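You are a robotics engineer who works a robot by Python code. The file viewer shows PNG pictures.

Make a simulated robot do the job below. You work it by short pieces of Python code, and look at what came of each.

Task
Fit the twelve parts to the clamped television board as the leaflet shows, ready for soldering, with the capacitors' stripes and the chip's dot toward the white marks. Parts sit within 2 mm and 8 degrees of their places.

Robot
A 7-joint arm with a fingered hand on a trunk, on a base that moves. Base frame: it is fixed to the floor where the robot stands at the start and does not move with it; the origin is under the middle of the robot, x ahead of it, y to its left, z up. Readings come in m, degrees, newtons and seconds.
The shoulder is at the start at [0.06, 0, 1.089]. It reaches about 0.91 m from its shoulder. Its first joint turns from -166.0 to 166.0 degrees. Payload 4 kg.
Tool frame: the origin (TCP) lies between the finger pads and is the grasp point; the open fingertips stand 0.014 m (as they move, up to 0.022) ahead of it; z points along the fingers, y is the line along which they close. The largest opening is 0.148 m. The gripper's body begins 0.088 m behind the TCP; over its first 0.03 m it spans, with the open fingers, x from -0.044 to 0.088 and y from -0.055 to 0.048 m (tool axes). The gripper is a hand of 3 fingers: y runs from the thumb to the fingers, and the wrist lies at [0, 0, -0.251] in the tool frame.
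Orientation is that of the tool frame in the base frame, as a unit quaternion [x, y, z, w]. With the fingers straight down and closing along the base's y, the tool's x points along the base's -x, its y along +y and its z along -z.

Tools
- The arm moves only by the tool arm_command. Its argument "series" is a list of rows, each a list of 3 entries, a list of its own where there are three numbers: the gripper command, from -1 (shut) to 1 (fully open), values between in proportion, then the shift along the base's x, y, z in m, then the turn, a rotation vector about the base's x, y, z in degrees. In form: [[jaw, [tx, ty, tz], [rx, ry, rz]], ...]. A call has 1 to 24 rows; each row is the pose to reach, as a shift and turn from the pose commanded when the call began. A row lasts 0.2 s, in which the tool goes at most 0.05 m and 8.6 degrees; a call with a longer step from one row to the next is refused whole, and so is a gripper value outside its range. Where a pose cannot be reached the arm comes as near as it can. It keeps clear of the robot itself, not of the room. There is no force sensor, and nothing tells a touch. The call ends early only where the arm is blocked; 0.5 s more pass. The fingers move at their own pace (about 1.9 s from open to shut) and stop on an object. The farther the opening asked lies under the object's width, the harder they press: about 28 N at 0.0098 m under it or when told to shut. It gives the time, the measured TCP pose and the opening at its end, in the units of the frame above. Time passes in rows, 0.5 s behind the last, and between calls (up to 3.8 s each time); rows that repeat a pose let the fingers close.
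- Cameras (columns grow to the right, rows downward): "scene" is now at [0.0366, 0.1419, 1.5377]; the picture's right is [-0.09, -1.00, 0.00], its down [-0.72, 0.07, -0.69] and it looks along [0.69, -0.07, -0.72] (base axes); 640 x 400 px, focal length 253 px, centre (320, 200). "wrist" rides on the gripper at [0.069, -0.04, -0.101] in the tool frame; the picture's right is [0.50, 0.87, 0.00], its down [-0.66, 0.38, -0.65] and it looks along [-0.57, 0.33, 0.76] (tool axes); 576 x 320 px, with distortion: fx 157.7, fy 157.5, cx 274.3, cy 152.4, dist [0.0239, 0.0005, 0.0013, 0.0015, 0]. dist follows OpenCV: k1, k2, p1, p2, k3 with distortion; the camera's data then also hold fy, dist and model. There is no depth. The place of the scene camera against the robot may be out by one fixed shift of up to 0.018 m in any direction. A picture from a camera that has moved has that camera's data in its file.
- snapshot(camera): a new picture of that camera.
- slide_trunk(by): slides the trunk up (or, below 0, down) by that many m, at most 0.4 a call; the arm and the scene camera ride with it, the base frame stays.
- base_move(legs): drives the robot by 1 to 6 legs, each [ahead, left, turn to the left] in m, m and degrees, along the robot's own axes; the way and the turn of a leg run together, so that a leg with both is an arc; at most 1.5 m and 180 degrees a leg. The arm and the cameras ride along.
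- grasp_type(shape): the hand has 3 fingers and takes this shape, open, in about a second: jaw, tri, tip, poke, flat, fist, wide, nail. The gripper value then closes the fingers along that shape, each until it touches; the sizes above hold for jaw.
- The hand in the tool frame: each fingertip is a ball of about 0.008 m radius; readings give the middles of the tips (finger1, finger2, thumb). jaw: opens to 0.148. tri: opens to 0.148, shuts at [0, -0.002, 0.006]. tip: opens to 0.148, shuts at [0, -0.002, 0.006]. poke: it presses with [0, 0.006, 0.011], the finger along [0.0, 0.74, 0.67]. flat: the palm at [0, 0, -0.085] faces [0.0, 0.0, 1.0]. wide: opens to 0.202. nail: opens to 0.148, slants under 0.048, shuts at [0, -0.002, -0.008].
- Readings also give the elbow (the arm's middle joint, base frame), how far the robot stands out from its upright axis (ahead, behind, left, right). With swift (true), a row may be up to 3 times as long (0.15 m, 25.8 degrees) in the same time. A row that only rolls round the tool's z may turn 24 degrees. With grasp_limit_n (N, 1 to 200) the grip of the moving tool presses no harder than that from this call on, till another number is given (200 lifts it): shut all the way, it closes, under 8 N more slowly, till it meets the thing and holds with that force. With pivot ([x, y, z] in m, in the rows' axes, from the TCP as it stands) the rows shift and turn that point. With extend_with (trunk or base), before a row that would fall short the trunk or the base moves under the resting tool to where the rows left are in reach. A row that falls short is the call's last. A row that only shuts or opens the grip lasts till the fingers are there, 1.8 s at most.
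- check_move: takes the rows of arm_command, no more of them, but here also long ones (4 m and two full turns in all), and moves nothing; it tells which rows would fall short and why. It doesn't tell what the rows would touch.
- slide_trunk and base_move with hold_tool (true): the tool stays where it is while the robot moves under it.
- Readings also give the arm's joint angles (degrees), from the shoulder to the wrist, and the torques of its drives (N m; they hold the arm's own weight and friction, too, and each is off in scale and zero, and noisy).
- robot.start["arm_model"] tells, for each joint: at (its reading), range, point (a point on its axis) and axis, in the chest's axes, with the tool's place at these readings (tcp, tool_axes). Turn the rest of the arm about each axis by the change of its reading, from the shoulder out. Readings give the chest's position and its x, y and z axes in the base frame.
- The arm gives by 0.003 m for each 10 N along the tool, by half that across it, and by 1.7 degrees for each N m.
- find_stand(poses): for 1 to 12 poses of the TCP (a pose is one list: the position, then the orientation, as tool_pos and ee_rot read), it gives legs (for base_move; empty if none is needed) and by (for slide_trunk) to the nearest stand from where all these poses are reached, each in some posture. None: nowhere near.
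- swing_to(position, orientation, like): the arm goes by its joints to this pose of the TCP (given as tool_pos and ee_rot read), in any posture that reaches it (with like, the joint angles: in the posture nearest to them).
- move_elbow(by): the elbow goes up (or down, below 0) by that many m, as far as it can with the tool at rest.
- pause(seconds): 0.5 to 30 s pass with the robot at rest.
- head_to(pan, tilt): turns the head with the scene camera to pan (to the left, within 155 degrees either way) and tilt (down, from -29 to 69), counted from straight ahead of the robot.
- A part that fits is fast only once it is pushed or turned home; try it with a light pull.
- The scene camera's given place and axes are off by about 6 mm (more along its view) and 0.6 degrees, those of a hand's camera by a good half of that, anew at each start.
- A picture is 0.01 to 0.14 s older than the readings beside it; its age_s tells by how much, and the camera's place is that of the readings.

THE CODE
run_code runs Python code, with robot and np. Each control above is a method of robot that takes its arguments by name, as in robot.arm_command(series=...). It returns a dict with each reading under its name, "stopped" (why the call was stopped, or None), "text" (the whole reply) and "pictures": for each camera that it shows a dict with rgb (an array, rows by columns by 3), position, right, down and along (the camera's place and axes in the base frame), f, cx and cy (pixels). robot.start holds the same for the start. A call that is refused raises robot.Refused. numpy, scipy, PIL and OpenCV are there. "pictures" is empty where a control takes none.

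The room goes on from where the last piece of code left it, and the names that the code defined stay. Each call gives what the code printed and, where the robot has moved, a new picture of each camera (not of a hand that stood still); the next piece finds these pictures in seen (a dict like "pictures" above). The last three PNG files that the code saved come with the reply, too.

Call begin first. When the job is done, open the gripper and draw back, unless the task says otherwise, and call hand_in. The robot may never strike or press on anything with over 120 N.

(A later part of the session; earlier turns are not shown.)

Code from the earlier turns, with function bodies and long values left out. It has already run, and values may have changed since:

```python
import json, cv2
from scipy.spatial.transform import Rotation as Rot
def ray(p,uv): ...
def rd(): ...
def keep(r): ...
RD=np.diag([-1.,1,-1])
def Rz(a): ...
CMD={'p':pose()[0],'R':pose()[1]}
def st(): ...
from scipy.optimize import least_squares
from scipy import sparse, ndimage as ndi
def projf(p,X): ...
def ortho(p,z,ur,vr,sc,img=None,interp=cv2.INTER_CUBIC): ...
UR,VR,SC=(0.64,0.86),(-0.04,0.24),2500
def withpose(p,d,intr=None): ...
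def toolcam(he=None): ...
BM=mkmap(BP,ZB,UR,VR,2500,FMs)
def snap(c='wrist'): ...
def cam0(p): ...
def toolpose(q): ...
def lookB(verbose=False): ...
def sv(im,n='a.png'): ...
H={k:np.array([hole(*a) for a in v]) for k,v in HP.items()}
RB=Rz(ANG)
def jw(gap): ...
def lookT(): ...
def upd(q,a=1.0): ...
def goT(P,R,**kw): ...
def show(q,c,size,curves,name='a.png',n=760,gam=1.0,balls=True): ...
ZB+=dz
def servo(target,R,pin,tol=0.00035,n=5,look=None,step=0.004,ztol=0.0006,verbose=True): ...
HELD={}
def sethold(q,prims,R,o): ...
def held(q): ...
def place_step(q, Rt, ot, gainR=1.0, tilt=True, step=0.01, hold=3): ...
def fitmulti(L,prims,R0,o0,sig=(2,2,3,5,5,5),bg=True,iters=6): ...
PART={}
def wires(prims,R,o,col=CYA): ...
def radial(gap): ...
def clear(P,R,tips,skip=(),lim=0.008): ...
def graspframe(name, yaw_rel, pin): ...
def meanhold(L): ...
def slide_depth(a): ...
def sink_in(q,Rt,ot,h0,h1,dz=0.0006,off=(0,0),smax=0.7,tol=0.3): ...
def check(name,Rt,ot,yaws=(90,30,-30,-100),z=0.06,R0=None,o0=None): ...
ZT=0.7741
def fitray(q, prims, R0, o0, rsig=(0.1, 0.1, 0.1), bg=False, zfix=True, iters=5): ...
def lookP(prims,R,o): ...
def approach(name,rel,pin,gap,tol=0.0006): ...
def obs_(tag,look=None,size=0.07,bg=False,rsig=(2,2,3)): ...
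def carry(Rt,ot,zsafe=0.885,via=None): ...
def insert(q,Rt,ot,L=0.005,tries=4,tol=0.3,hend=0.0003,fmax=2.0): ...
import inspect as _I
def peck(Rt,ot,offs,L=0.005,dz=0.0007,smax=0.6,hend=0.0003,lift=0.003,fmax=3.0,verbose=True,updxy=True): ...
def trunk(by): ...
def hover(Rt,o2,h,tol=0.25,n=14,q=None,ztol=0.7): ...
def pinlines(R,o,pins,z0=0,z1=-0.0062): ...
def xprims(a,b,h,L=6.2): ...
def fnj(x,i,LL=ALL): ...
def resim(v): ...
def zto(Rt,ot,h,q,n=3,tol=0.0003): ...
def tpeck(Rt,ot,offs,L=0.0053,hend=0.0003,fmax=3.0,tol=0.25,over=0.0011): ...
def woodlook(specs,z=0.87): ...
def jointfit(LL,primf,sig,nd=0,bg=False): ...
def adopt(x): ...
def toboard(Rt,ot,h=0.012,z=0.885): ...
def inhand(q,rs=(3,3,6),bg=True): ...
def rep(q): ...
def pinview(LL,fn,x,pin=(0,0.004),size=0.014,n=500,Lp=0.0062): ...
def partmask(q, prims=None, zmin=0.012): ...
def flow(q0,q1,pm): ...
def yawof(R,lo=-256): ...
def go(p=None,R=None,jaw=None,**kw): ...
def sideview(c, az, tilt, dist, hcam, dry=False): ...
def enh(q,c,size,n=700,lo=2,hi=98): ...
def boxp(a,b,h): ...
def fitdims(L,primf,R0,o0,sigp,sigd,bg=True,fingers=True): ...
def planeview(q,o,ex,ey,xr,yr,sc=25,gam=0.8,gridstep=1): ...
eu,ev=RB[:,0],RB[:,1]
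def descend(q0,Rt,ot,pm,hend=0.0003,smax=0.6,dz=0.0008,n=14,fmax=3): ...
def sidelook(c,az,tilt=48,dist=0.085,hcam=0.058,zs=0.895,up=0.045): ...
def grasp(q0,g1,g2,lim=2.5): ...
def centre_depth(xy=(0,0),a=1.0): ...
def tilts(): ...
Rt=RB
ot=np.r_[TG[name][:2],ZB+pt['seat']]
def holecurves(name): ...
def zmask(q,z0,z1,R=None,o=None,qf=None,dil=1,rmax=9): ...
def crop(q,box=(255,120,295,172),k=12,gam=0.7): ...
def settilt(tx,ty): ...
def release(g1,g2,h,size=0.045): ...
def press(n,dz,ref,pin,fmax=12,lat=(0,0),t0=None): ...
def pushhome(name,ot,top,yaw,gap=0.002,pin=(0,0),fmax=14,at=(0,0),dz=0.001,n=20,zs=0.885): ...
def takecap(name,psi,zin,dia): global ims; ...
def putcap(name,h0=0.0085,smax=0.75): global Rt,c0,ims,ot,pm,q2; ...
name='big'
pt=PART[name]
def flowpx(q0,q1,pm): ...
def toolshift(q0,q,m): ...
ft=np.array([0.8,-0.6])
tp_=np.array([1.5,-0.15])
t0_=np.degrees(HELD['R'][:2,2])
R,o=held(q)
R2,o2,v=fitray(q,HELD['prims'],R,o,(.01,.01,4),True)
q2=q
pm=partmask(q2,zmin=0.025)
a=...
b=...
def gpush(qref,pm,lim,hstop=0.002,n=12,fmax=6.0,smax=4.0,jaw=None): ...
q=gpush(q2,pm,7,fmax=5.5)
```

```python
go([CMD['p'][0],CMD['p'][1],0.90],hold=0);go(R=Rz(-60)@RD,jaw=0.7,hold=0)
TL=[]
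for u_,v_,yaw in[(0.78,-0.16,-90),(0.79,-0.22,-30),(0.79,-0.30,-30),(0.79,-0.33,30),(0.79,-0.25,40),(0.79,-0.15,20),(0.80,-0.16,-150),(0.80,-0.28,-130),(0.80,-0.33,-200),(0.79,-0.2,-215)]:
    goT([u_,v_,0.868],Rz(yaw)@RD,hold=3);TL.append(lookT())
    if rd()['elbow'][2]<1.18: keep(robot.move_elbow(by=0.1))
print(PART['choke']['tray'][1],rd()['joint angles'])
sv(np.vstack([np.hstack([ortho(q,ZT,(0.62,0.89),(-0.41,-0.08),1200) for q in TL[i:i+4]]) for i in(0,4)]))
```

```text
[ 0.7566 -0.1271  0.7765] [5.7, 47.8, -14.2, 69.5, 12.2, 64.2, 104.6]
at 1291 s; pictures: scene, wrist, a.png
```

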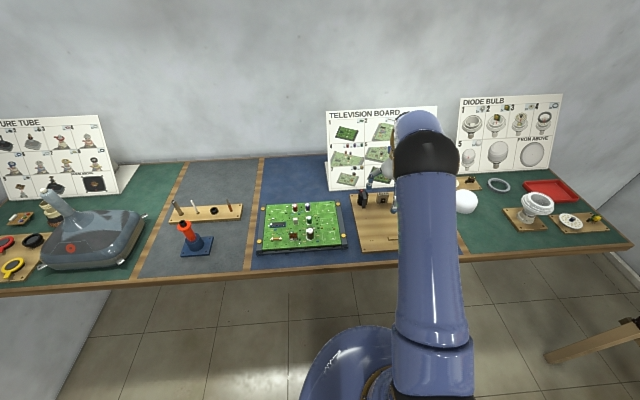

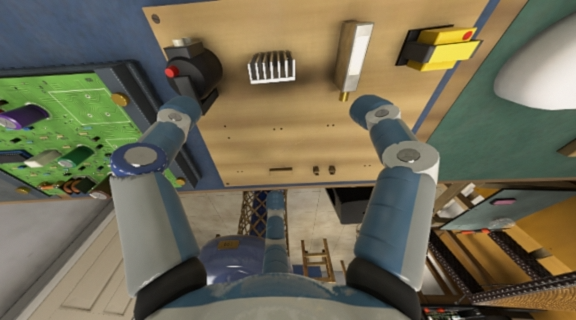

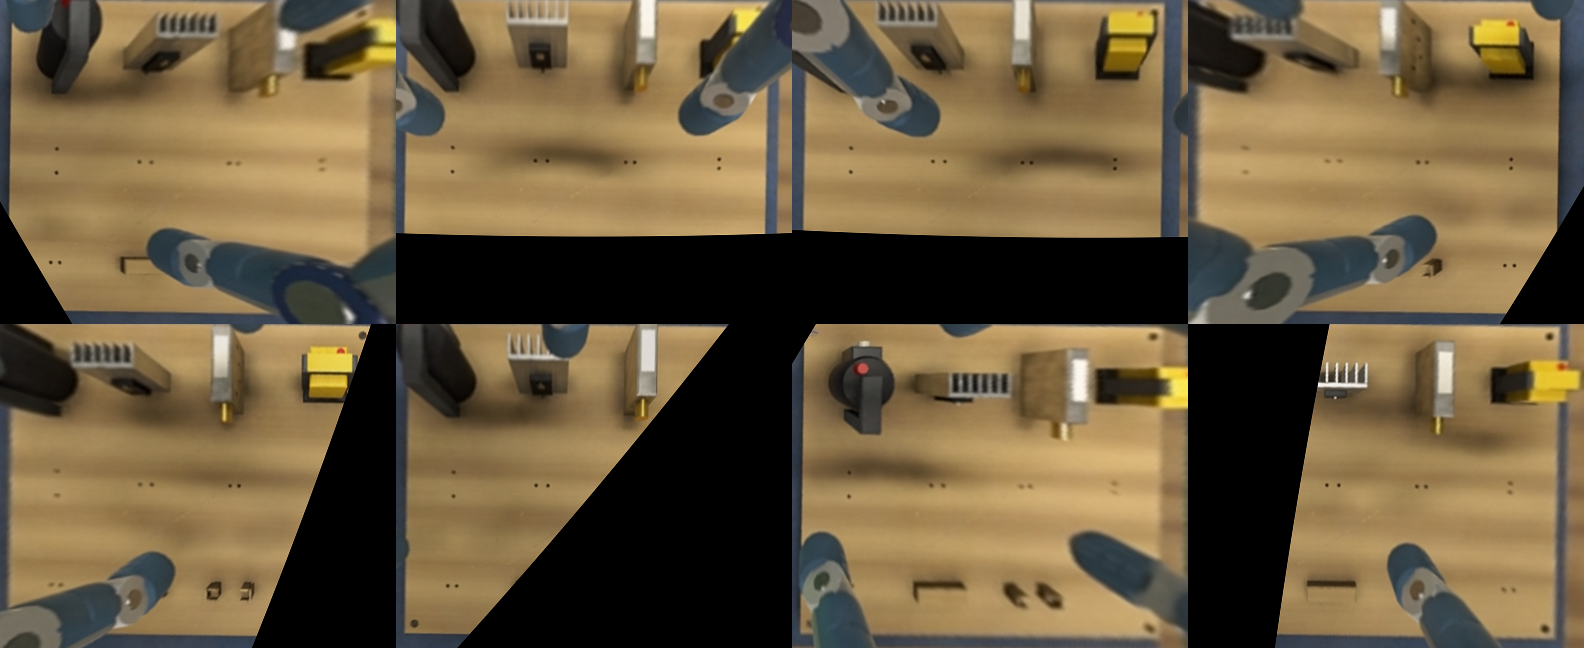

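```python
LM={}
for k,hs in dict(choke=.010,xtal=.004,red=.00375,purple=.00375,green=.00375,big=.005).items():
    R_,o_=PART[k]['tray']
    for s_ in(1,-1): LM[k,s_]=np.r_[(o_+R_[:,1]*hs*s_)[:2],ZT]
for i,xy in enumerate([(0.880,-0.381),(0.637,-0.378),(0.640,-0.095),(0.883,-0.098)]): LM['scr',i]=np.r_[xy,ZT]
def blob(q,X,rad=0.0026,sr=0.0025):
    d=X-q['position'];uv=projf(q,X[None])[0]
    if not(5<uv[0]<571 and 5<uv[1]<270) or np.linalg.norm(d)>0.27 or -d[2]/np.linalg.norm(d)<0.55: return None
    sc=5000;w=0.009;im=ortho(q,X[2],(X[0]-w,X[0]+w),(X[1]-w,X[1]+w),sc).astype(float);g=im[...,:2].mean(2);n=len(g);yy,xx=np.mgrid[:n,:n]
    wood=(im[...,0]>im[...,2]+12);bg=np.median(g)
    if wood.mean()<0.93: return None
    D=np.maximum(ndi.grey_closing(ndi.gaussian_filter(g,2),size=(int(rad*2.6*sc),)*2)-g,0)/bg;c=np.array([n/2,n/2])
    S=ndi.gaussian_filter(D,4)*(np.hypot(xx-c[0],yy-c[1])<sr*sc);j=np.unravel_index(S.argmax(),S.shape);c=np.array(j[::-1],float)
    if S.max()<0.16: return None
    for it in range(6):
        m=np.maximum(D-0.25*S.max(),0)*(np.hypot(xx-c[0],yy-c[1])<rad*sc);c=np.array([(m*xx).sum(),(m*yy).sum()])/m.sum()
    Y=np.array([X[0]+w-c[1]/sc,X[1]+w-c[0]/sc,X[2]]);return projf(q,Y[None])[0]
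def lmobs(q,sr=0.0025): 
    o=[(k,blob(q,X,0.004 if k[0]=='scr' else 0.0026,sr*(1.6 if k[0]=='scr' else 1))) for k,X in LM.items()];return [(k,uv) for k,uv in o if uv is not None]
def tray_ba(L):
    keys=list(LM);D=np.zeros((len(L),6))
    for rnd in range(2):
        OB=[lmobs(withpose(q,d),0.003 if rnd==0 else 0.0015) for q,d in zip(L,D)];X0_=np.array([LM[k] for k in keys])
        def fun(x):
            X=X0_+np.c_[x[:2*len(keys)].reshape(-1,2),np.zeros(len(keys))];Dd=x[2*len(keys):].reshape(-1,6);r=[x[:2*len(keys)]/0.005,(Dd/np.r_[[0.001]*3,[0.002]*3]).ravel()]
            for q,d,ob in zip(L,Dd,OB):
                if ob: r.append(((projf(withpose(q,d),X[[keys.index(k) for k,_ in ob]])-np.array([u for _,u in ob]))/np.array([[0.3 if k[0]=='scr' else 0.13] for k,_ in ob])).ravel())
            return np.concatenate(r)
        s=least_squares(fun,np.r_[np.zeros(2*len(keys)),D.ravel()],loss='soft_l1',x_scale=1e-3);x=s.x;D=x[2*len(keys):].reshape(-1,6)
        for i,k in enumerate(keys): LM[k]=X0_[i]+np.r_[x[2*i:2*i+2],0]
        print('obs',[len(o) for o in OB],'rms',np.sqrt(np.mean(s.fun[2*len(keys)+D.size:]**2)).round(2))
    print((D[:,:3]*1e3).round(1).tolist());out=[]
    for q,d in zip(L,D): qq=withpose(q,d);qq['P'],qq['R']=toolpose(qq);out.append(qq)
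    return out
TL2=tray_ba(TL)
for k in['choke','xtal','red','purple','green','big']:
    a,b=LM[k,1],LM[k,-1];print(k,'mid-tray pose',(((a+b)/2-PART[k]['tray'][1])[:2]*1e3).round(2),'spacing',round(np.linalg.norm(a-b)*1e3,2),'dir',round(np.degrees(np.arctan2(*(a-b)[1::-1])),1))
for k in['sink','tuner','fly','trafo']:
    p_=PART[k];Ls=[q for q in TL2 if np.linalg.norm((q['position']-p_['o'])[:2])<0.14 and 20<projf(q,p_['o'][None])[0][1]<260]
    R,o=fitmulti(Ls,p_['prims'],p_['R'],p_['o'],sig=(1,1,1,.1,.1,2),bg=False);print(k,len(Ls),((o-p_['o'])*1e3).round(2),np.degrees(np.arctan2(R[1,0],R[0,0])).round(2),np.degrees(np.arctan2(p_['R'][1,0],p_['R'][0,0])).round(2));p_['tray2']=(R,o)
```

```text
obs [6, 8, 8, 6, 4, 6, 4, 6, 4, 7] rms 0.31
obs [7, 8, 8, 6, 4, 6, 4, 6, 5, 6] rms 0.32
[[0.2, 0.4, 0.3], [-0.2, -0.6, 0.4], [0.5, 0.4, -1.0], [0.4, 0.1, 0.0], [0.7, 0.0, 0.1], [0.2, 0.2, 0.1], [0.4, 0.0, -0.6], [-0.2, 0.3, 0.6], [0.1, -0.2, -0.2], [0.2, -0.3, 0.0]]
choke mid-tray pose [ 0.29 -0.12] spacing 20.01 dir 179.3
xtal mid-tray pose [0.28 0.11] spacing 7.96 dir 89.5
red mid-tray pose [0.43 0.05] spacing 7.45 dir 89.2
purple mid-tray pose [ 0.19 -0.28] spacing 7.42 dir -90.6
green mid-tray pose [0.08 0.29] spacing 7.42 dir 179.0
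big mid-tray pose [ 0.44 -0.01] spacing 9.98 dir -90.8
fit [ 0.67 -0.08 -0.21  0.13 -0.23 -0.2 ] sd [0.03 0.02 0.02 0.04 0.05 0.05] rms 8.17 it 0
sink 6 [ 0.67 -0.08 -0.21] -0.83 -0.63
fit [ 0.35  0.24  0.14  0.09 -0.2  -0.14] sd [0.03 0.03 0.03 0.06 0.06 0.05] rms 8.3 it 0
tuner 6 [0.35 0.24 0.14] 89.06 89.2
fit [ 0.33 -0.32 -0.52 -0.04  0.12  0.87] sd [0.06 0.06 0.07 0.08 0.08 0.14] rms 7.57 it 1
fly 4 [ 0.33 -0.32 -0.52] 89.33 88.46
fit [ 0.54  0.37  0.09  0.02  0.   -0.25] sd [0.04 0.04 0.05 0.08 0.07 0.09] rms 8.42 it 1
trafo 3 [0.54 0.37 0.09] 179.31 179.56
at 1291 s; pictures: none, as the robot has not moved
```

```python
for k,y in dict(sink=0,tuner=90,fly=90,trafo=180).items():
    p_=PART[k];p_['R']=RB@Rz(y);p_['o']=p_['tray2'][1].copy();p_['seat']=p_['o'][2]-ZT;p_['tray']=(p_['R'].copy(),p_['o'].copy());print(k,p_['o'],round(p_['seat']*1e3,2))
def bmpatch(c,wu,wv,sc=10):
    a=np.arange(wu,-wu,-1/sc);b=np.arange(wv,-wv,-1/sc);X=c+1e-3*(a[:,None,None]*eu+b[None,:,None]*ev)
    return cv2.remap(BM['rgb'].astype(np.uint8),((VR[1]-X[...,1])*2500).astype(np.float32),((UR[1]-X[...,0])*2500).astype(np.float32),cv2.INTER_CUBIC),a,b
OUT={};ims=[]
for k,(c,hu,hv) in dict(sink=((0.7535,0.0135),12,21),tuner=((0.8185,0.1808),7.5,33),fly=((0.8139,0.0127),20,31),trafo=((0.6938,0.0148),16.5,20)).items():
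    c=np.r_[c,ZB];im,a,b=bmpatch(c,26,38);g=im[...,2].astype(float);g=ndi.gaussian_filter(g,2)-ndi.gaussian_filter(g,10)
    pu=np.median(g[:,abs(b)<hv-3],1);pv=np.median(g[abs(a)<hu-2],0)
    e=[a[m][pu[m].argmax()] for m in(abs(a-hu)<4,abs(a+hu)<4)]+[b[m][pv[m].argmax()] for m in(abs(b-hv)<4.5,abs(b+hv)<4.5)]
    cc=c+1e-3*((e[0]+e[1])/2*eu+(e[2]+e[3])/2*ev);OUT[k]=cc;print(k,'centre',cc.round(5),'size',round(e[0]-e[1],1),round(e[2]-e[3],1),'holes',((np.array(H[k])-cc)@RB*1e3)[:,:2].round(2).tolist());ims.append(im)
sv(np.vstack([np.hstack(ims[:2]),np.hstack(ims[2:])]))
```

```text
sink [ 0.833  -0.2021  0.7757] 1.59
tuner [ 0.839  -0.276   0.7763] 2.24
fly [ 0.8419 -0.1287  0.7753] 1.22
trafo [ 0.8384 -0.3498  0.7757] 1.58
sink centre [0.756  0.0138 0.7895] size 25.9 41.9 holes [[1.98, 16.05], [2.02, -15.94], [-10.42, 0.07]]
tuner centre [0.8184 0.18   0.7895] size 16.0 65.7 holes [[-0.04, 23.89], [0.0, -11.07], [-0.06, -22.06]]
fly centre [0.8139 0.013  0.7895] size 40.0 61.8 holes [[13.18, -5.83], [-8.78, 11.09], [-8.9, -10.98]]
trafo centre [0.694  0.0147 0.7895] size 31.8 39.9 holes [[12.01, -5.97], [-11.97, 12.97], [-12.07, -12.99]]
at 1291 s; pictures: a.png
```

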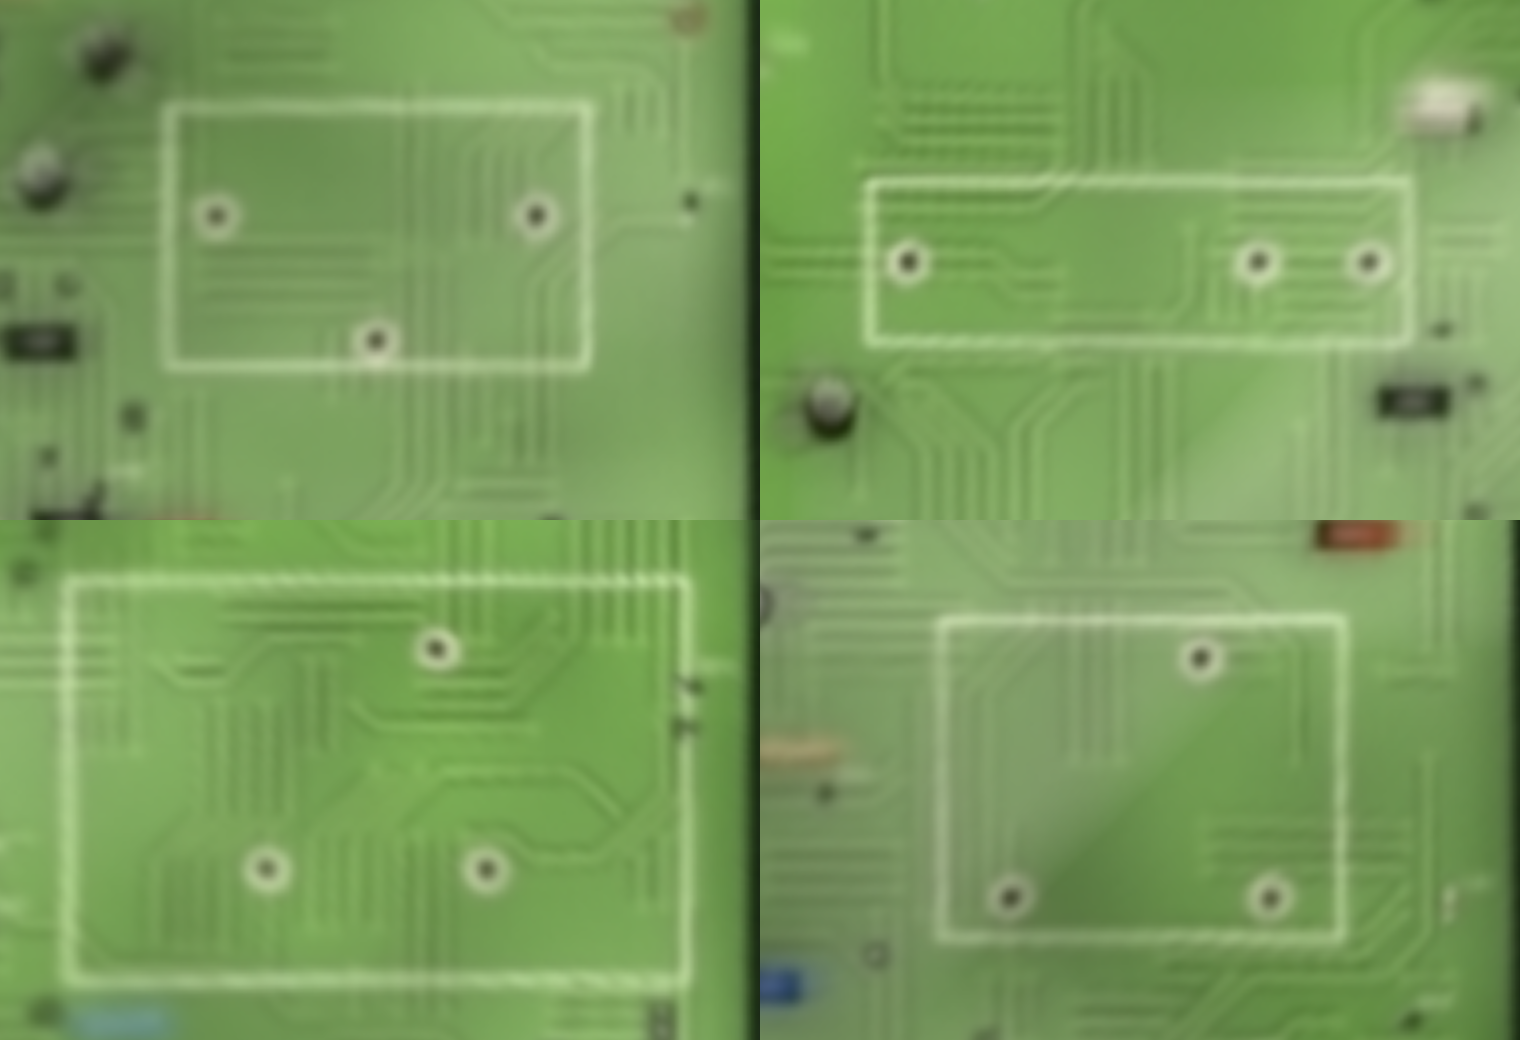

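```python
OUT['tuner']=OUT['tuner']+0.0009*ev
def lookL(verbose=False,q=None):
    q0=lookT() if q is None else q;d=np.zeros(6);ob=[]
    for rnd in range(2):
        ob=lmobs(withpose(q0,d),0.003 if rnd==0 else 0.0015)
        if len(ob)<2: break
        X=np.array([LM[k] for k,_ in ob]);U=np.array([u for _,u in ob]);sg=np.array([[0.3 if k[0]=='scr' else 0.13] for k,_ in ob])
        s=least_squares(lambda d:np.r_[((projf(withpose(q0,d),X)-U)/sg).ravel(),d/np.r_[[0.001]*3,[0.002]*3]],d,loss='soft_l1',x_scale=1e-3);d=s.x
    q=withpose(q0,d);q['P'],q['R']=toolpose(q);q['n']=len(ob)
    if verbose: print('lookL',[k[0] for k,_ in ob],((q['P']-q0['P'])*1e3).round(2),np.abs(s.fun[:-6]).max().round(1) if len(ob)>1 else '')
    return q
def approachL(name,rel,pin,gap,tol=0.0005,zs=0.90):
    pt=PART[name];RG,PG=graspframe(name,rel,pin);P=pt['o']-RG@PG
    print('clear tray',clear(P,RG,radial(gap)))
    if CMD['p'][2]<zs: go([CMD['p'][0],CMD['p'][1],zs],hold=0,step=0.02)
    go(jaw=jw(gap),hold=0,grasp_limit_n=3)
    goT([P[0],P[1],zs],RG,hold=2)
    if rd()['elbow'][2]<1.2: keep(robot.move_elbow(by=0.1))
    goT(P+[0,0,0.045],RG,hold=3,step=0.02);q=lookL(True);upd(q,0.7)
    goT(P+[0,0,0.012],RG,hold=3,step=0.01);q=lookL(True);upd(q,0.7)
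    q=servo(pt['o'],RG,PG,tol=tol,ztol=0.0012,n=5,look=lookL);q=lookL(True,q=cam0(snap()))
    R2,o2,v=fitray(q,pt['prims'],pt['R'],pt['o']);print('part fit shift',((o2-pt['o'])*1e3).round(2))
    sethold(q,pt['prims'],pt['R'],pt['o']);HELD['name']=name;print('in hand',HELD['o']*1e3)
    show(q,pt['o']+[0,0,0.022],0.08,wires(pt['prims'],pt['R'],pt['o']),gam=0.75,balls=False,n=700);return q
name='sink';pt=PART[name]
q0=approachL(name,-90,(0,-11.25,27),0.043)
```

```text
clear tray {('sink', 0): np.float64(3.7), ('sink', 1): np.float64(3.7), ('sink', 2): np.float64(5.1)}
lookL ['red', 'red', 'big', 'big'] [-0.13 -0.35 -0.14] 0.6
lookL ['big', 'big'] [ 0.   -0.31  0.24] 0.5
  err mm [-0.08 -0.5  -0.32] deg [ 0.17  0.12 -0.01] n 2 tq -21.02 -5.71
  err mm [-0.08 -0.49 -0.3 ] deg [ 0.17  0.12 -0.01] n 2 tq -20.77 -5.81
Traceback (most recent call last):
  File "code158", line 26, in <module>
    q0=approachL(name,-90,(0,-11.25,27),0.043)
  File "code158", line 21, in approachL
    q=servo(pt['o'],RG,PG,tol=tol,ztol=0.0012,n=5,look=lookL);q=lookL(True,q=cam0(snap()))
                                                                ~~~~~^^^^^^^^^^^^^^^^^^^^^
  File "code158", line 10, in lookL
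    if verbose: print('lookL',[k[0] for k,_ in ob],((q['P']-q0['P'])*1e3).round(2),np.abs(s.fun[:-6]).max().round(1) if len(ob)>1 else '')
                                                            ~~^^^^^
KeyError: 'P'
at 1304 s; pictures: scene, wrist
```

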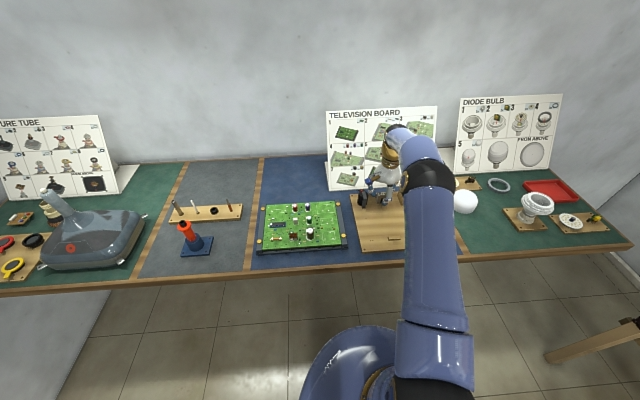

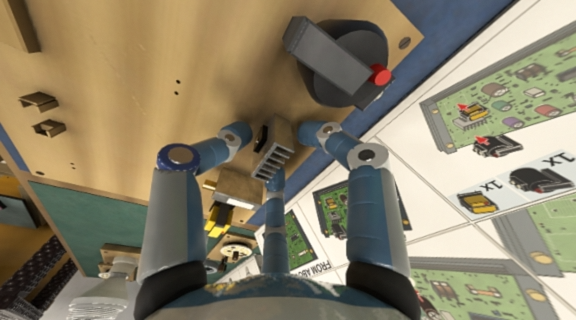

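```python
src=_I.getsource(blob).replace("if wood.mean()<0.93: return None","if wood[np.hypot(xx-n/2,yy-n/2)>(rad+0.001)*sc].mean()<(0.9 if rad<0.003 else 0.75): return None");exec(src)
def lookLP(name,verbose=True):
    q0=lookT();q=lookL(q=q0);pt=PART[name];ob=lmobs(q,0.002)
    R2,o2,v=fitray(q,pt['prims'],pt['R'],pt['o']);cz=np.array([0,0,0.025])
    X=np.array([LM[k] for k,_ in ob]+[pt['o']+cz]);U=np.array([u for _,u in ob]+[projf(q,(o2+cz)[None])[0]]);sg=np.array([[0.3 if k[0]=='scr' else 0.13] for k,_ in ob]+[[0.25]])
    s=least_squares(lambda d:np.r_[((projf(withpose(q0,d),X)-U)/sg).ravel(),d/np.r_[[0.001]*3,[0.002]*3]],np.zeros(6),loss='soft_l1',x_scale=1e-3)
    q=withpose(q0,s.x);q['P'],q['R']=toolpose(q);q['n']=len(ob)
    if verbose: print('  LP',[k[0] for k,_ in ob],((q['P']-q0['P'])*1e3).round(2),'part vs landmarks',((o2-pt['o'])*1e3).round(2),np.abs(s.fun[:-6]).max().round(1))
    return q
RG,PG=graspframe(name,-90,(0,-11.25,27))
q=servo(pt['o'],RG,PG,tol=0.0005,ztol=0.0012,n=4,look=lambda:lookLP(name));q0=q
sethold(q,pt['prims'],pt['R'],pt['o']);HELD['name']=name;print('in hand',HELD['o']*1e3)
show(q,pt['o']+[0.005,0,0.022],0.07,wires(pt['prims'],pt['R'],pt['o']),gam=0.75,balls=False,n=700);
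```

```text
LP ['big', 'big', 'scr'] [ 0.32 -0.17  0.44] part vs landmarks [-0.3  -0.07  0.  ] 1.1
  err mm [ 0.01 -0.38 -0.14] deg [ 0.15  0.16 -0.01] n 3 tq -20.69 -5.66
in hand [  0.3799 -11.2665  26.8605]
at 1305 s; pictures: scene, wrist, a.png
```

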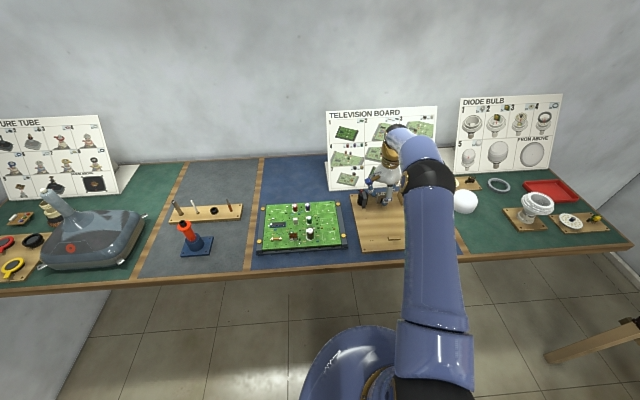

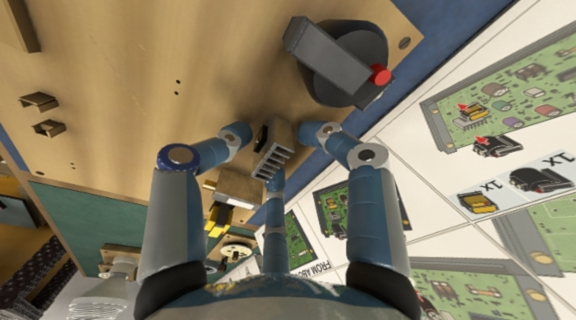

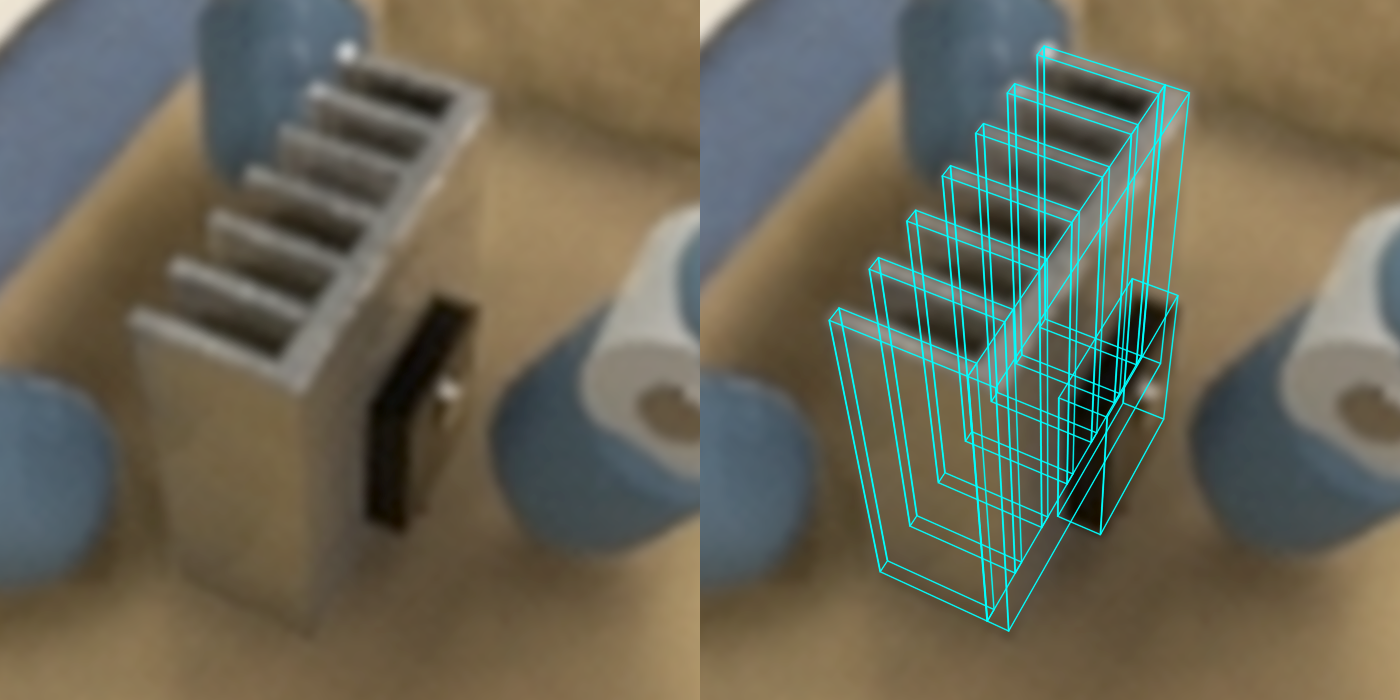

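```python
def hfit(q,rs=(3,3,4),bg=False,tips=None):
    qq=dict(q)
    if tips is not None: qq['tips']=tips
    R,o=held(q);R2,o2,v=fitray(qq,HELD['prims'],R,o,rs,bg);return q['R'].T@R2,q['R'].T@(o2-q['P']),v.rms
def hrep(tag,h): print(tag,'o',((h[1]-HELD['o'])*1e3).round(2),'turn',Rot.from_matrix(h[0]@HELD['R'].T).as_rotvec(degrees=True).round(2),'rms %.1f'%h[2],(np.array(rd()['fingertips'])*1e3).round(1).tolist())
def takepart(q0,g1,g2,lim=3,size=0.08,zc=0.022):
    ims=[];go(jaw=jw(g1),hold=1,grasp_limit_n=lim);go(jaw=jw(g2),hold=3,grasp_limit_n=lim);q1=lookT()
    h0=hfit(q0,tips=q1['tips']);hrep('before',h0);hrep('closed',hfit(q1));print('gap',rd()['finger_gap'])
    for k in range(3):
        go(CMD['p']+[0,0,0.003],step=0.0015,hold=1);q=lookT()
        if k!=1: hrep('lift',hfit(q))
    go(CMD['p']+[0,0,0.02],step=0.005,hold=3);q=lookT();h=hfit(q);hrep('up',h)
    for qq in(q1,q):
        R,o=held(qq);im=show(qq,o+[0,0,zc],size,wires(HELD['prims'],R,o),name=None,n=520,gam=0.75,balls=False);ims.append(im)
    sv(np.vstack(ims));return h0,h,q
h0,h,q=takepart(q0,0.0365,0.028)
```

```text
before o [ 0.2  -0.26  0.  ] turn [ 0.12  0.4  -0.32] rms 7.6 [[16.9, 9.9, 5.2], [-18.5, 11.5, 4.9], [0.3, -23.3, 4.2]]
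closed o [-0.47 -0.2  -0.  ] turn [-0.21  0.03 -0.52] rms 7.9 [[16.9, 9.9, 5.2], [-18.5, 11.5, 4.9], [0.3, -23.3, 4.2]]
gap 0.0317
lift o [-0.2  -0.08 -0.  ] turn [-0.86  0.12 -0.54] rms 7.9 [[16.9, 9.9, 5.2], [-17.6, 10.2, 5.2], [0.3, -23.0, 6.4]]
lift o [-0.05 -0.15 -0.  ] turn [-1.05  0.37 -0.35] rms 7.2 [[16.9, 9.9, 5.2], [-17.6, 10.2, 5.2], [0.3, -23.0, 6.4]]
up o [-0.1  -0.07  0.  ] turn [-1.1   0.26 -0.18] rms 8.1 [[16.9, 9.9, 5.2], [-17.6, 10.2, 5.2], [0.3, -23.0, 6.4]]
at 1313 s; pictures: scene, wrist, a.png
```

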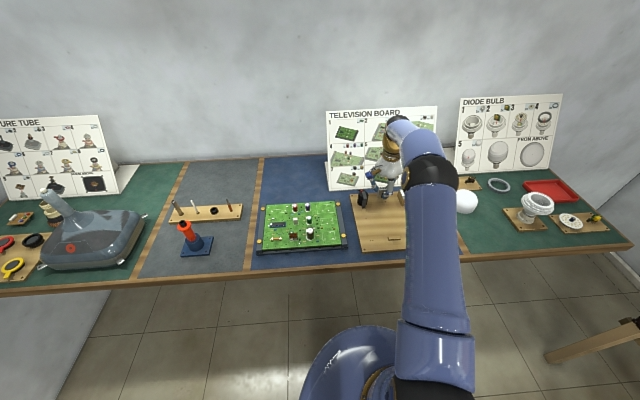

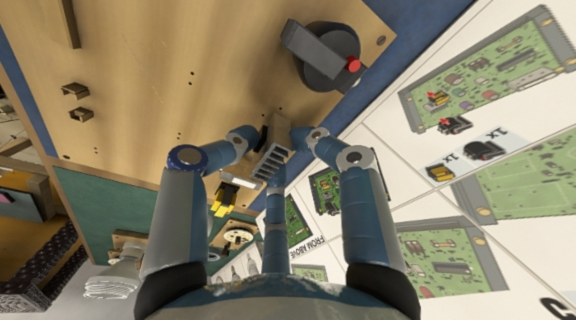

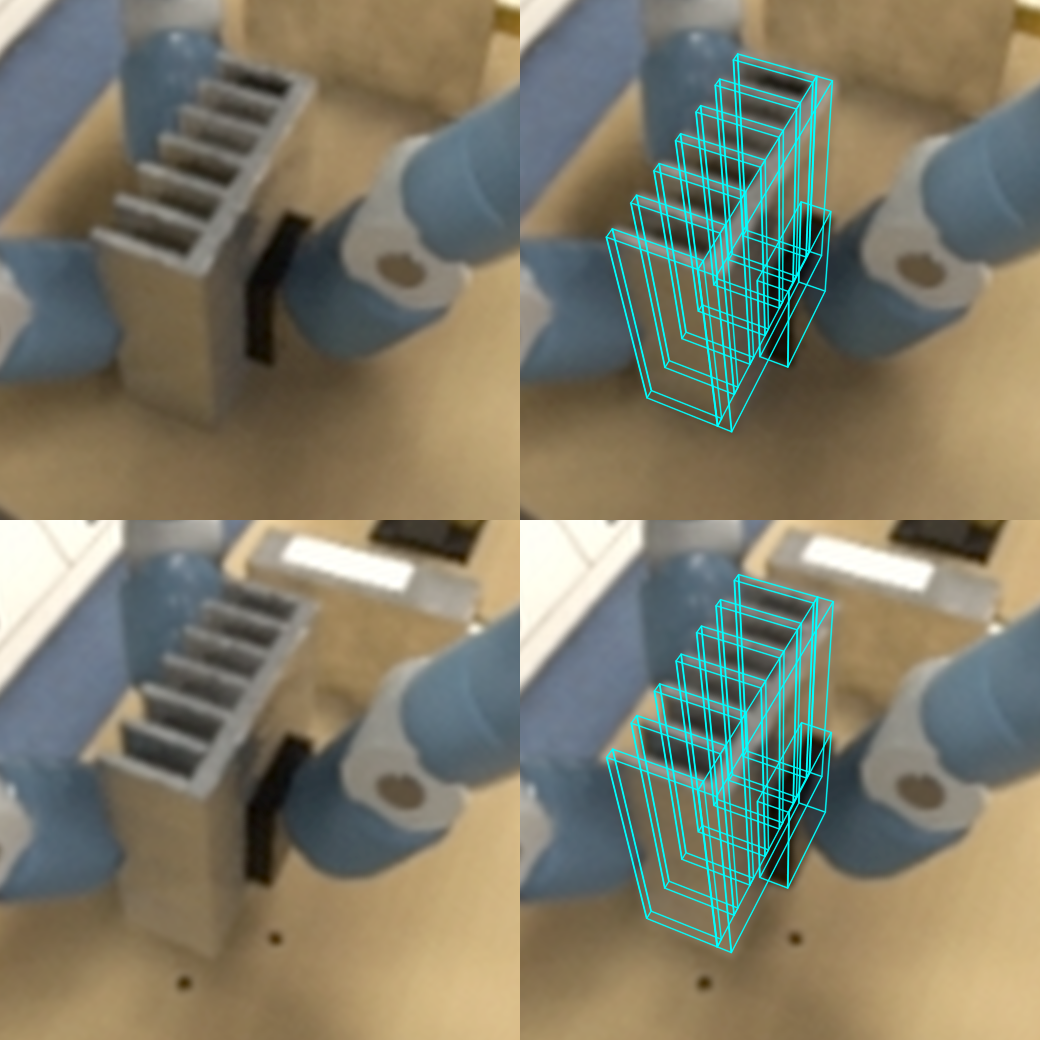

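```python
def adoptdiff(h0,h):
    HELD['o']=HELD['o']+(h[1]-h0[1]);dR=h[0]@h0[0].T;HELD['R']=dR@HELD['R'];HELD['bias']=(h[0]@HELD['R'].T,h[1]-HELD['o'])
def traypins(name,guess,views,z=0.882):
    pt=PART[name];Rtr,otr=pt['tray'];G_=[np.r_[(otr+Rtr@np.r_[g,0]*1e-3)[:2],ZT] for g in guess];res=[[] for _ in G_];ims=[];cen=np.mean(G_,0)
    go([CMD['p'][0],CMD['p'][1],z],hold=0,step=0.02)
    for yaw,back in views:
        Rh=Rz(yaw)@RD;cam=Rh@toolcam()['position'];f_=-np.r_[cam[:2],0]/np.linalg.norm(cam[:2]);P=cen-f_*back-cam;P[2]=z
        goT(P,Rh,hold=3,step=0.03);q=lookL(True)
        for i,X in enumerate(G_):
            uv=blob(q,X,sr=0.003)
            if uv is not None: r_=ray(q,uv[None])[0];Y=q['position']+r_*((ZT-q['position'][2])/r_[2]);res[i].append(((Y-otr)@Rtr)[:2]*1e3)
        ims.append(ortho(q,ZT,(cen[0]-0.035,cen[0]+0.035),(cen[1]-0.035,cen[1]+0.035),5000))
    sv(np.hstack(ims));print([np.round(r,2).tolist() for r in res]);pins=np.array([np.mean(r,0) for r in res]);pt['pins']=pins
    Hh=np.array(H[name]);offs=(Hh-np.c_[pins,np.zeros(len(pins))]@RB.T*1e-3);print('origin from each hole',((offs-OUT[name])@RB*1e3)[:,:2].round(2).tolist())
    return np.r_[offs.mean(0)[:2],ZB+pt['seat']]
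adoptdiff(h0,h);print(HELD['o']*1e3,tilts())
ot=traypins(name,[(9.4,16),(9.4,-16),(-3.1,0)],[(-90,0.03),(-50,0.035),(-130,0.03)]);Rt=RB;print(ot);q=lookT();hrep('now',hfit(q))
```

```text
[  0.0736 -11.0845  26.8595] (array([ 0.3, -1.4]), np.float64(0.1))
t: 1314.3
tool_pos: [0.8948, 0.0145, 0.8837]
ee_rot: [0.6, 0.8, 0.001, 0.001]
finger_gap: 0.031
shape: jaw
fingertips: [[0.0169, 0.0099, 0.0052], [-0.0176, 0.0102, 0.0052], [0.0003, -0.023, 0.0064]]
joint angles: [16.8, 74.4, 10.8, 13.8, -10.3, 91.9, -13.8]
joint torques: [-0.22, -21.27, 0.03, -5.36, -0.03, -0.01, 0.02]
elbow: [0.5703, 0.008, 1.0842]
out of reach, approached as far as the arm can: row 2 (row 2: the arm is stretched; short by 0.01 m and 0.0 degrees)
joints allow a turn about the tool's z of: [180.0, -160.0]
trunk travel left (down, up): [-0.464, 0.126]
robot x, y, heading: [0.1848, -0.0182, 16.8]
stands out: [0.741, 0.345, 0.327, 0.289]
chest position: [0.1822, -0.0171, 1.0295]
chest axes: [[0.9574, 0.2888, -0.0001], [-0.2888, 0.9574, 0.0], [0.0001, 0.0, 1.0]]
head pan, tilt: [-5.4, 46.1]
lookL ['red', 'red', 'big'] [ 0.2  -0.03 -0.47] 0.4
t: 1314.9
tool_pos: [0.8956, 0.0181, 0.8823]
ee_rot: [0.575, 0.818, 0.0, 0.002]
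finger_gap: 0.031
shape: jaw
fingertips: [[0.0169, 0.0099, 0.0052], [-0.0176, 0.0102, 0.0052], [0.0003, -0.023, 0.0064]]
joint angles: [16.5, 74.4, 10.9, 13.9, -10.5, 91.8, -17.0]
joint torques: [0.16, -21.37, 0.18, -5.93, 0.02, 0.08, 0.0]
elbow: [0.5709, 0.0049, 1.0862]
out of reach, approached as far as the arm can: row 1 (row 1: the arm is stretched; short by 0.004 m and 3.0 degrees)
joints allow a turn about the tool's z of: [190.0, -150.0]
trunk travel left (down, up): [-0.464, 0.126]
robot x, y, heading: [0.1848, -0.0182, 16.8]
stands out: [0.743, 0.345, 0.327, 0.289]
chest position: [0.1823, -0.0171, 1.0292]
chest axes: [[0.9574, 0.2887, -0.0002], [-0.2887, 0.9574, 0.0], [0.0002, 0.0001, 1.0]]
head pan, tilt: [-5.4, 46.1]
lookL ['red', 'red', 'big'] [-0.17  0.23 -0.66] 0.3
lookL ['red', 'red', 'big', 'big'] [ 0.52 -0.29 -0.3 ] 0.6
[[[9.58, 15.89], [9.48, 15.82], [9.34, 16.01]], [[9.52, -15.96], [9.43, -16.03], [9.37, -15.87]], [[-2.9, -0.06], [-3.01, -0.07], [-3.01, 0.09]]]
origin from each hole [[-7.48, 0.14], [-7.42, 0.02], [-7.44, 0.08]]
[0.7485 0.014  0.7911]
now o [ 0.9  -0.66 -0.01] turn [ 0.75  1.49 -0.95] rms 8.7 [[16.9, 9.9, 5.2], [-17.6, 10.2, 5.2], [0.3, -23.0, 6.4]]
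at 1317 s; pictures: scene, wrist, a.png
```

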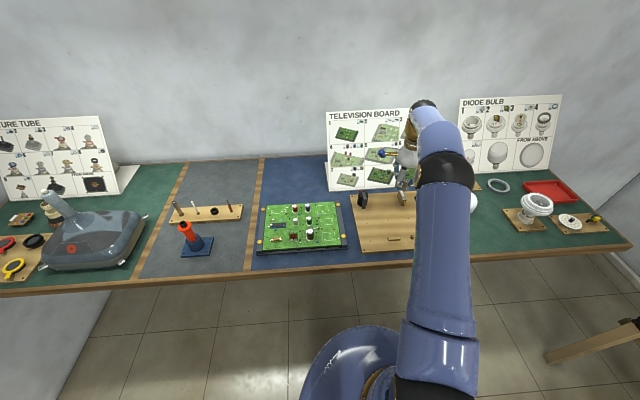

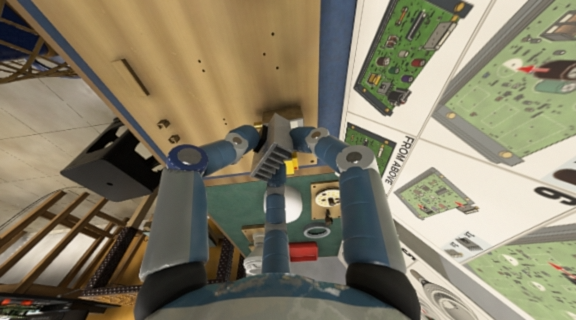

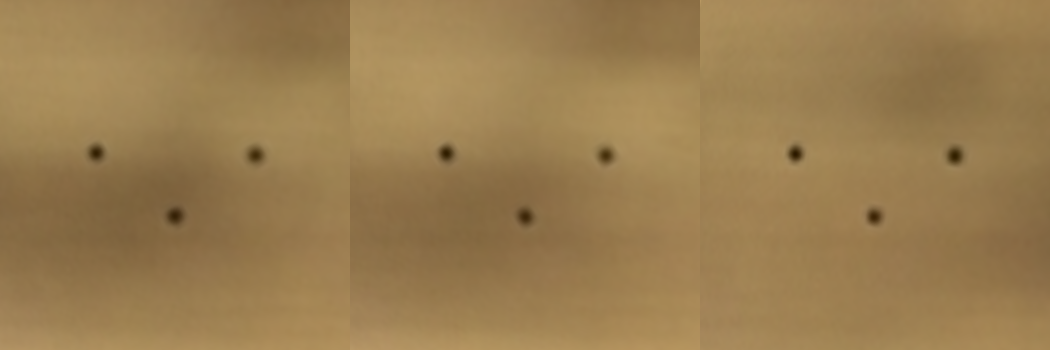

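```python
go([0.80,-0.2,0.895],hold=0);keep(robot.move_elbow(by=0.1));c0=np.r_[ot[:2],ZB]
Rh=Rt@HELD['R'].T;print('clear',clear(ot-Rh@HELD['o'],Rh,radial(0.043),[name]))
q=toboard(Rt,ot,0.022,z=0.895)
if rd()['elbow'][2]<1.22: keep(robot.move_elbow(by=0.1));q=lookB()
hrep('h22',hfit(q,bg=True));hrep('h22 nobg',hfit(q))
q=hover(Rt,ot,0.0105,q=q,tol=0.5,ztol=1);print();hrep('h10',hfit(q,bg=True));hrep('h10 nobg',hfit(q))
R,o=held(q)
def pl(R,o): return pinlines(R,o,pt['pins']*1e-3,z1=-pt['seat']-0.005)
show(q,o+[0.005,0,0.019],0.07,wires(HELD['prims'],R,o)+holecurves(name)+pl(R,o),gam=0.75,balls=False,n=700);
```

```text
clear {('cans', 0): np.float64(6.2)}
  part err mm [ 0.38 -0.97 22.08] deg [-0.11  0.01 -0.15] tq -17.27 tips [[16.9, 9.9, 5.2], [-17.9, 10.7, 3.5], [0.3, -23.0, 6.4]] t 1321.2
h22 o [ 0.02  0.24 -0.01] turn [-0.42  0.07 -0.49] rms 8.0 [[16.9, 9.9, 5.2], [-17.9, 10.7, 3.5], [0.3, -23.0, 6.4]]
h22 nobg o [-0.09  0.37 -0.01] turn [-0.62 -0.08 -0.55] rms 8.1 [[16.9, 9.9, 5.2], [-17.9, 10.7, 3.5], [0.3, -23.0, 6.4]]
 hover [-0.41  0.25 11.37] [-0.1  0.   0.4] moves 5 
h10 o [-0.26  0.04 -0.  ] turn [-0.25 -0.26 -0.2 ] rms 7.3 [[16.9, 9.9, 5.2], [-17.9, 10.7, 3.5], [0.3, -23.0, 6.4]]
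h10 nobg o [-0.26  0.07 -0.  ] turn [-0.27 -0.25 -0.26] rms 7.6 [[16.9, 9.9, 5.2], [-17.9, 10.7, 3.5], [0.3, -23.0, 6.4]]
at 1325 s; pictures: scene, wrist, a.png
```

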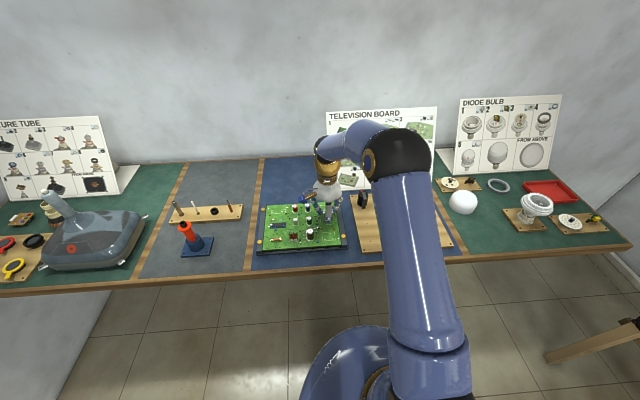

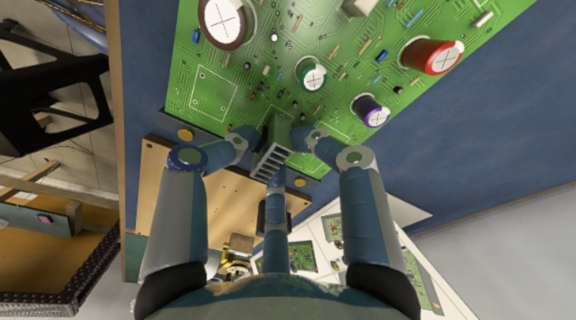

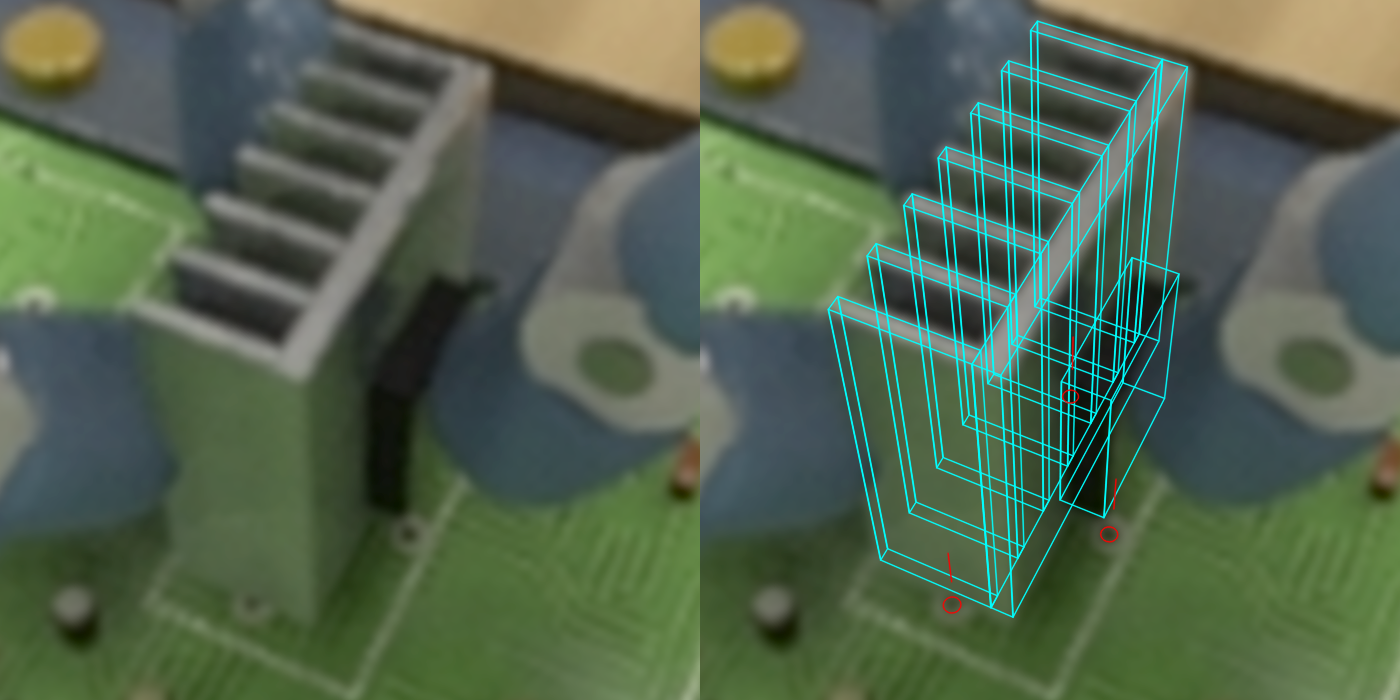

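```python
def blend(h,h0,a):
    HELD['o']=HELD['o']+a*(h[1]-HELD['o']-HELD['bias'][1]);w=Rot.from_matrix(HELD['bias'][0].T@h[0]@HELD['R'].T).as_rotvec();HELD['R']=Rot.from_rotvec(a*w).as_matrix()@HELD['R']
def hover(Rt,o2,h,tol=0.25,n=14,q=None,ztol=0.7,ytol=0.45):
    q=q or lookB()
    for k in range(n):
        R,o=held(q);e=(o-o2-[0,0,h])*1e3;w=Rot.from_matrix(R@Rt.T).as_rotvec(degrees=True)
        if np.hypot(e[0],e[1])<tol*(1+0.04*k) and abs(w[2])<ytol and abs(e[2])<ztol: break
        if np.linalg.norm(e)>2 or np.linalg.norm(w)>0.8 or abs(w[2])>=ytol: place_step(q,Rt,o2+[0,0,h],hold=3,step=0.005,gainR=0.7)
        else: go(CMD['p']-0.55e-3*e,hold=2)
        q=lookB()
    R,o=held(q);print(' hover',((o-o2)*1e3).round(2),Rot.from_matrix(R@Rt.T).as_rotvec(degrees=True).round(1),'moves',k);return q
blend(hfit(q,bg=True),h0,0.5);print(HELD['o']*1e3,tilts())
q=hover(Rt,ot,0.0083,q=q,tol=0.3);q2=q;pm=partmask(q2,zmin=0.036)
q=descend(q2,Rt,ot,pm,smax=0.8);hrep('stall',hfit(q,bg=True))
show(q,ot+[0.005,0,0.024],0.07,wires(HELD['prims'],Rt,ot+[0,0,0.005])+holecurves(name),gam=0.75,balls=False,n=700);
```

```text
[ -0.1576 -10.9339  26.8578] (array([ 0.6, -1.6]), np.float64(0.2))
 hover [-0.2   0.17  8.26] [-0.4 -0.2 -0.1] moves 5
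   [-0.31 -0.09  7.79] yaw -0.2 flow [-0.07 -0.19] dtq 0.3 29
   [-0.19 -0.23  7.22] yaw -0.2 flow [-0.1  -0.25] dtq 0.1 27
   [ 0.   -0.08  6.46] yaw -0.1 flow [-0.11 -0.24] dtq 0.3 23
   [ 0.02 -0.05  6.1 ] yaw -0.2 flow [-0.11 -0.24] dtq 0.1 24
   [0.29 0.1  4.59] yaw -0.2 flow [-0.11 -0.25] dtq 0.1 27
   [0.41 0.16 4.15] yaw -0.2 flow [-0.14 -0.26] dtq 0.3 27
   [-0.16 -0.18  3.34] yaw -0.2 flow [-0.13 -0.21] dtq 0.3 27
   [0.02 0.05 2.01] yaw -0.2 flow [-0.15  0.04] dtq -0.1 28
   [0.03 0.18 0.78] yaw -0.1 flow [-0.11  0.02] dtq 0.5 29
   [0.02 0.08 0.49] yaw -0.2 flow [-0.1  0. ] dtq -0.1 27
stall o [-0.06 -0.24  0.01] turn [ 0.26  0.01 -0.86] rms 7.1 [[17.5, 9.7, 4.9], [-17.0, 11.1, 4.3], [0.3, -23.0, 6.4]]
at 1335 s; pictures: scene, wrist, a.png
```

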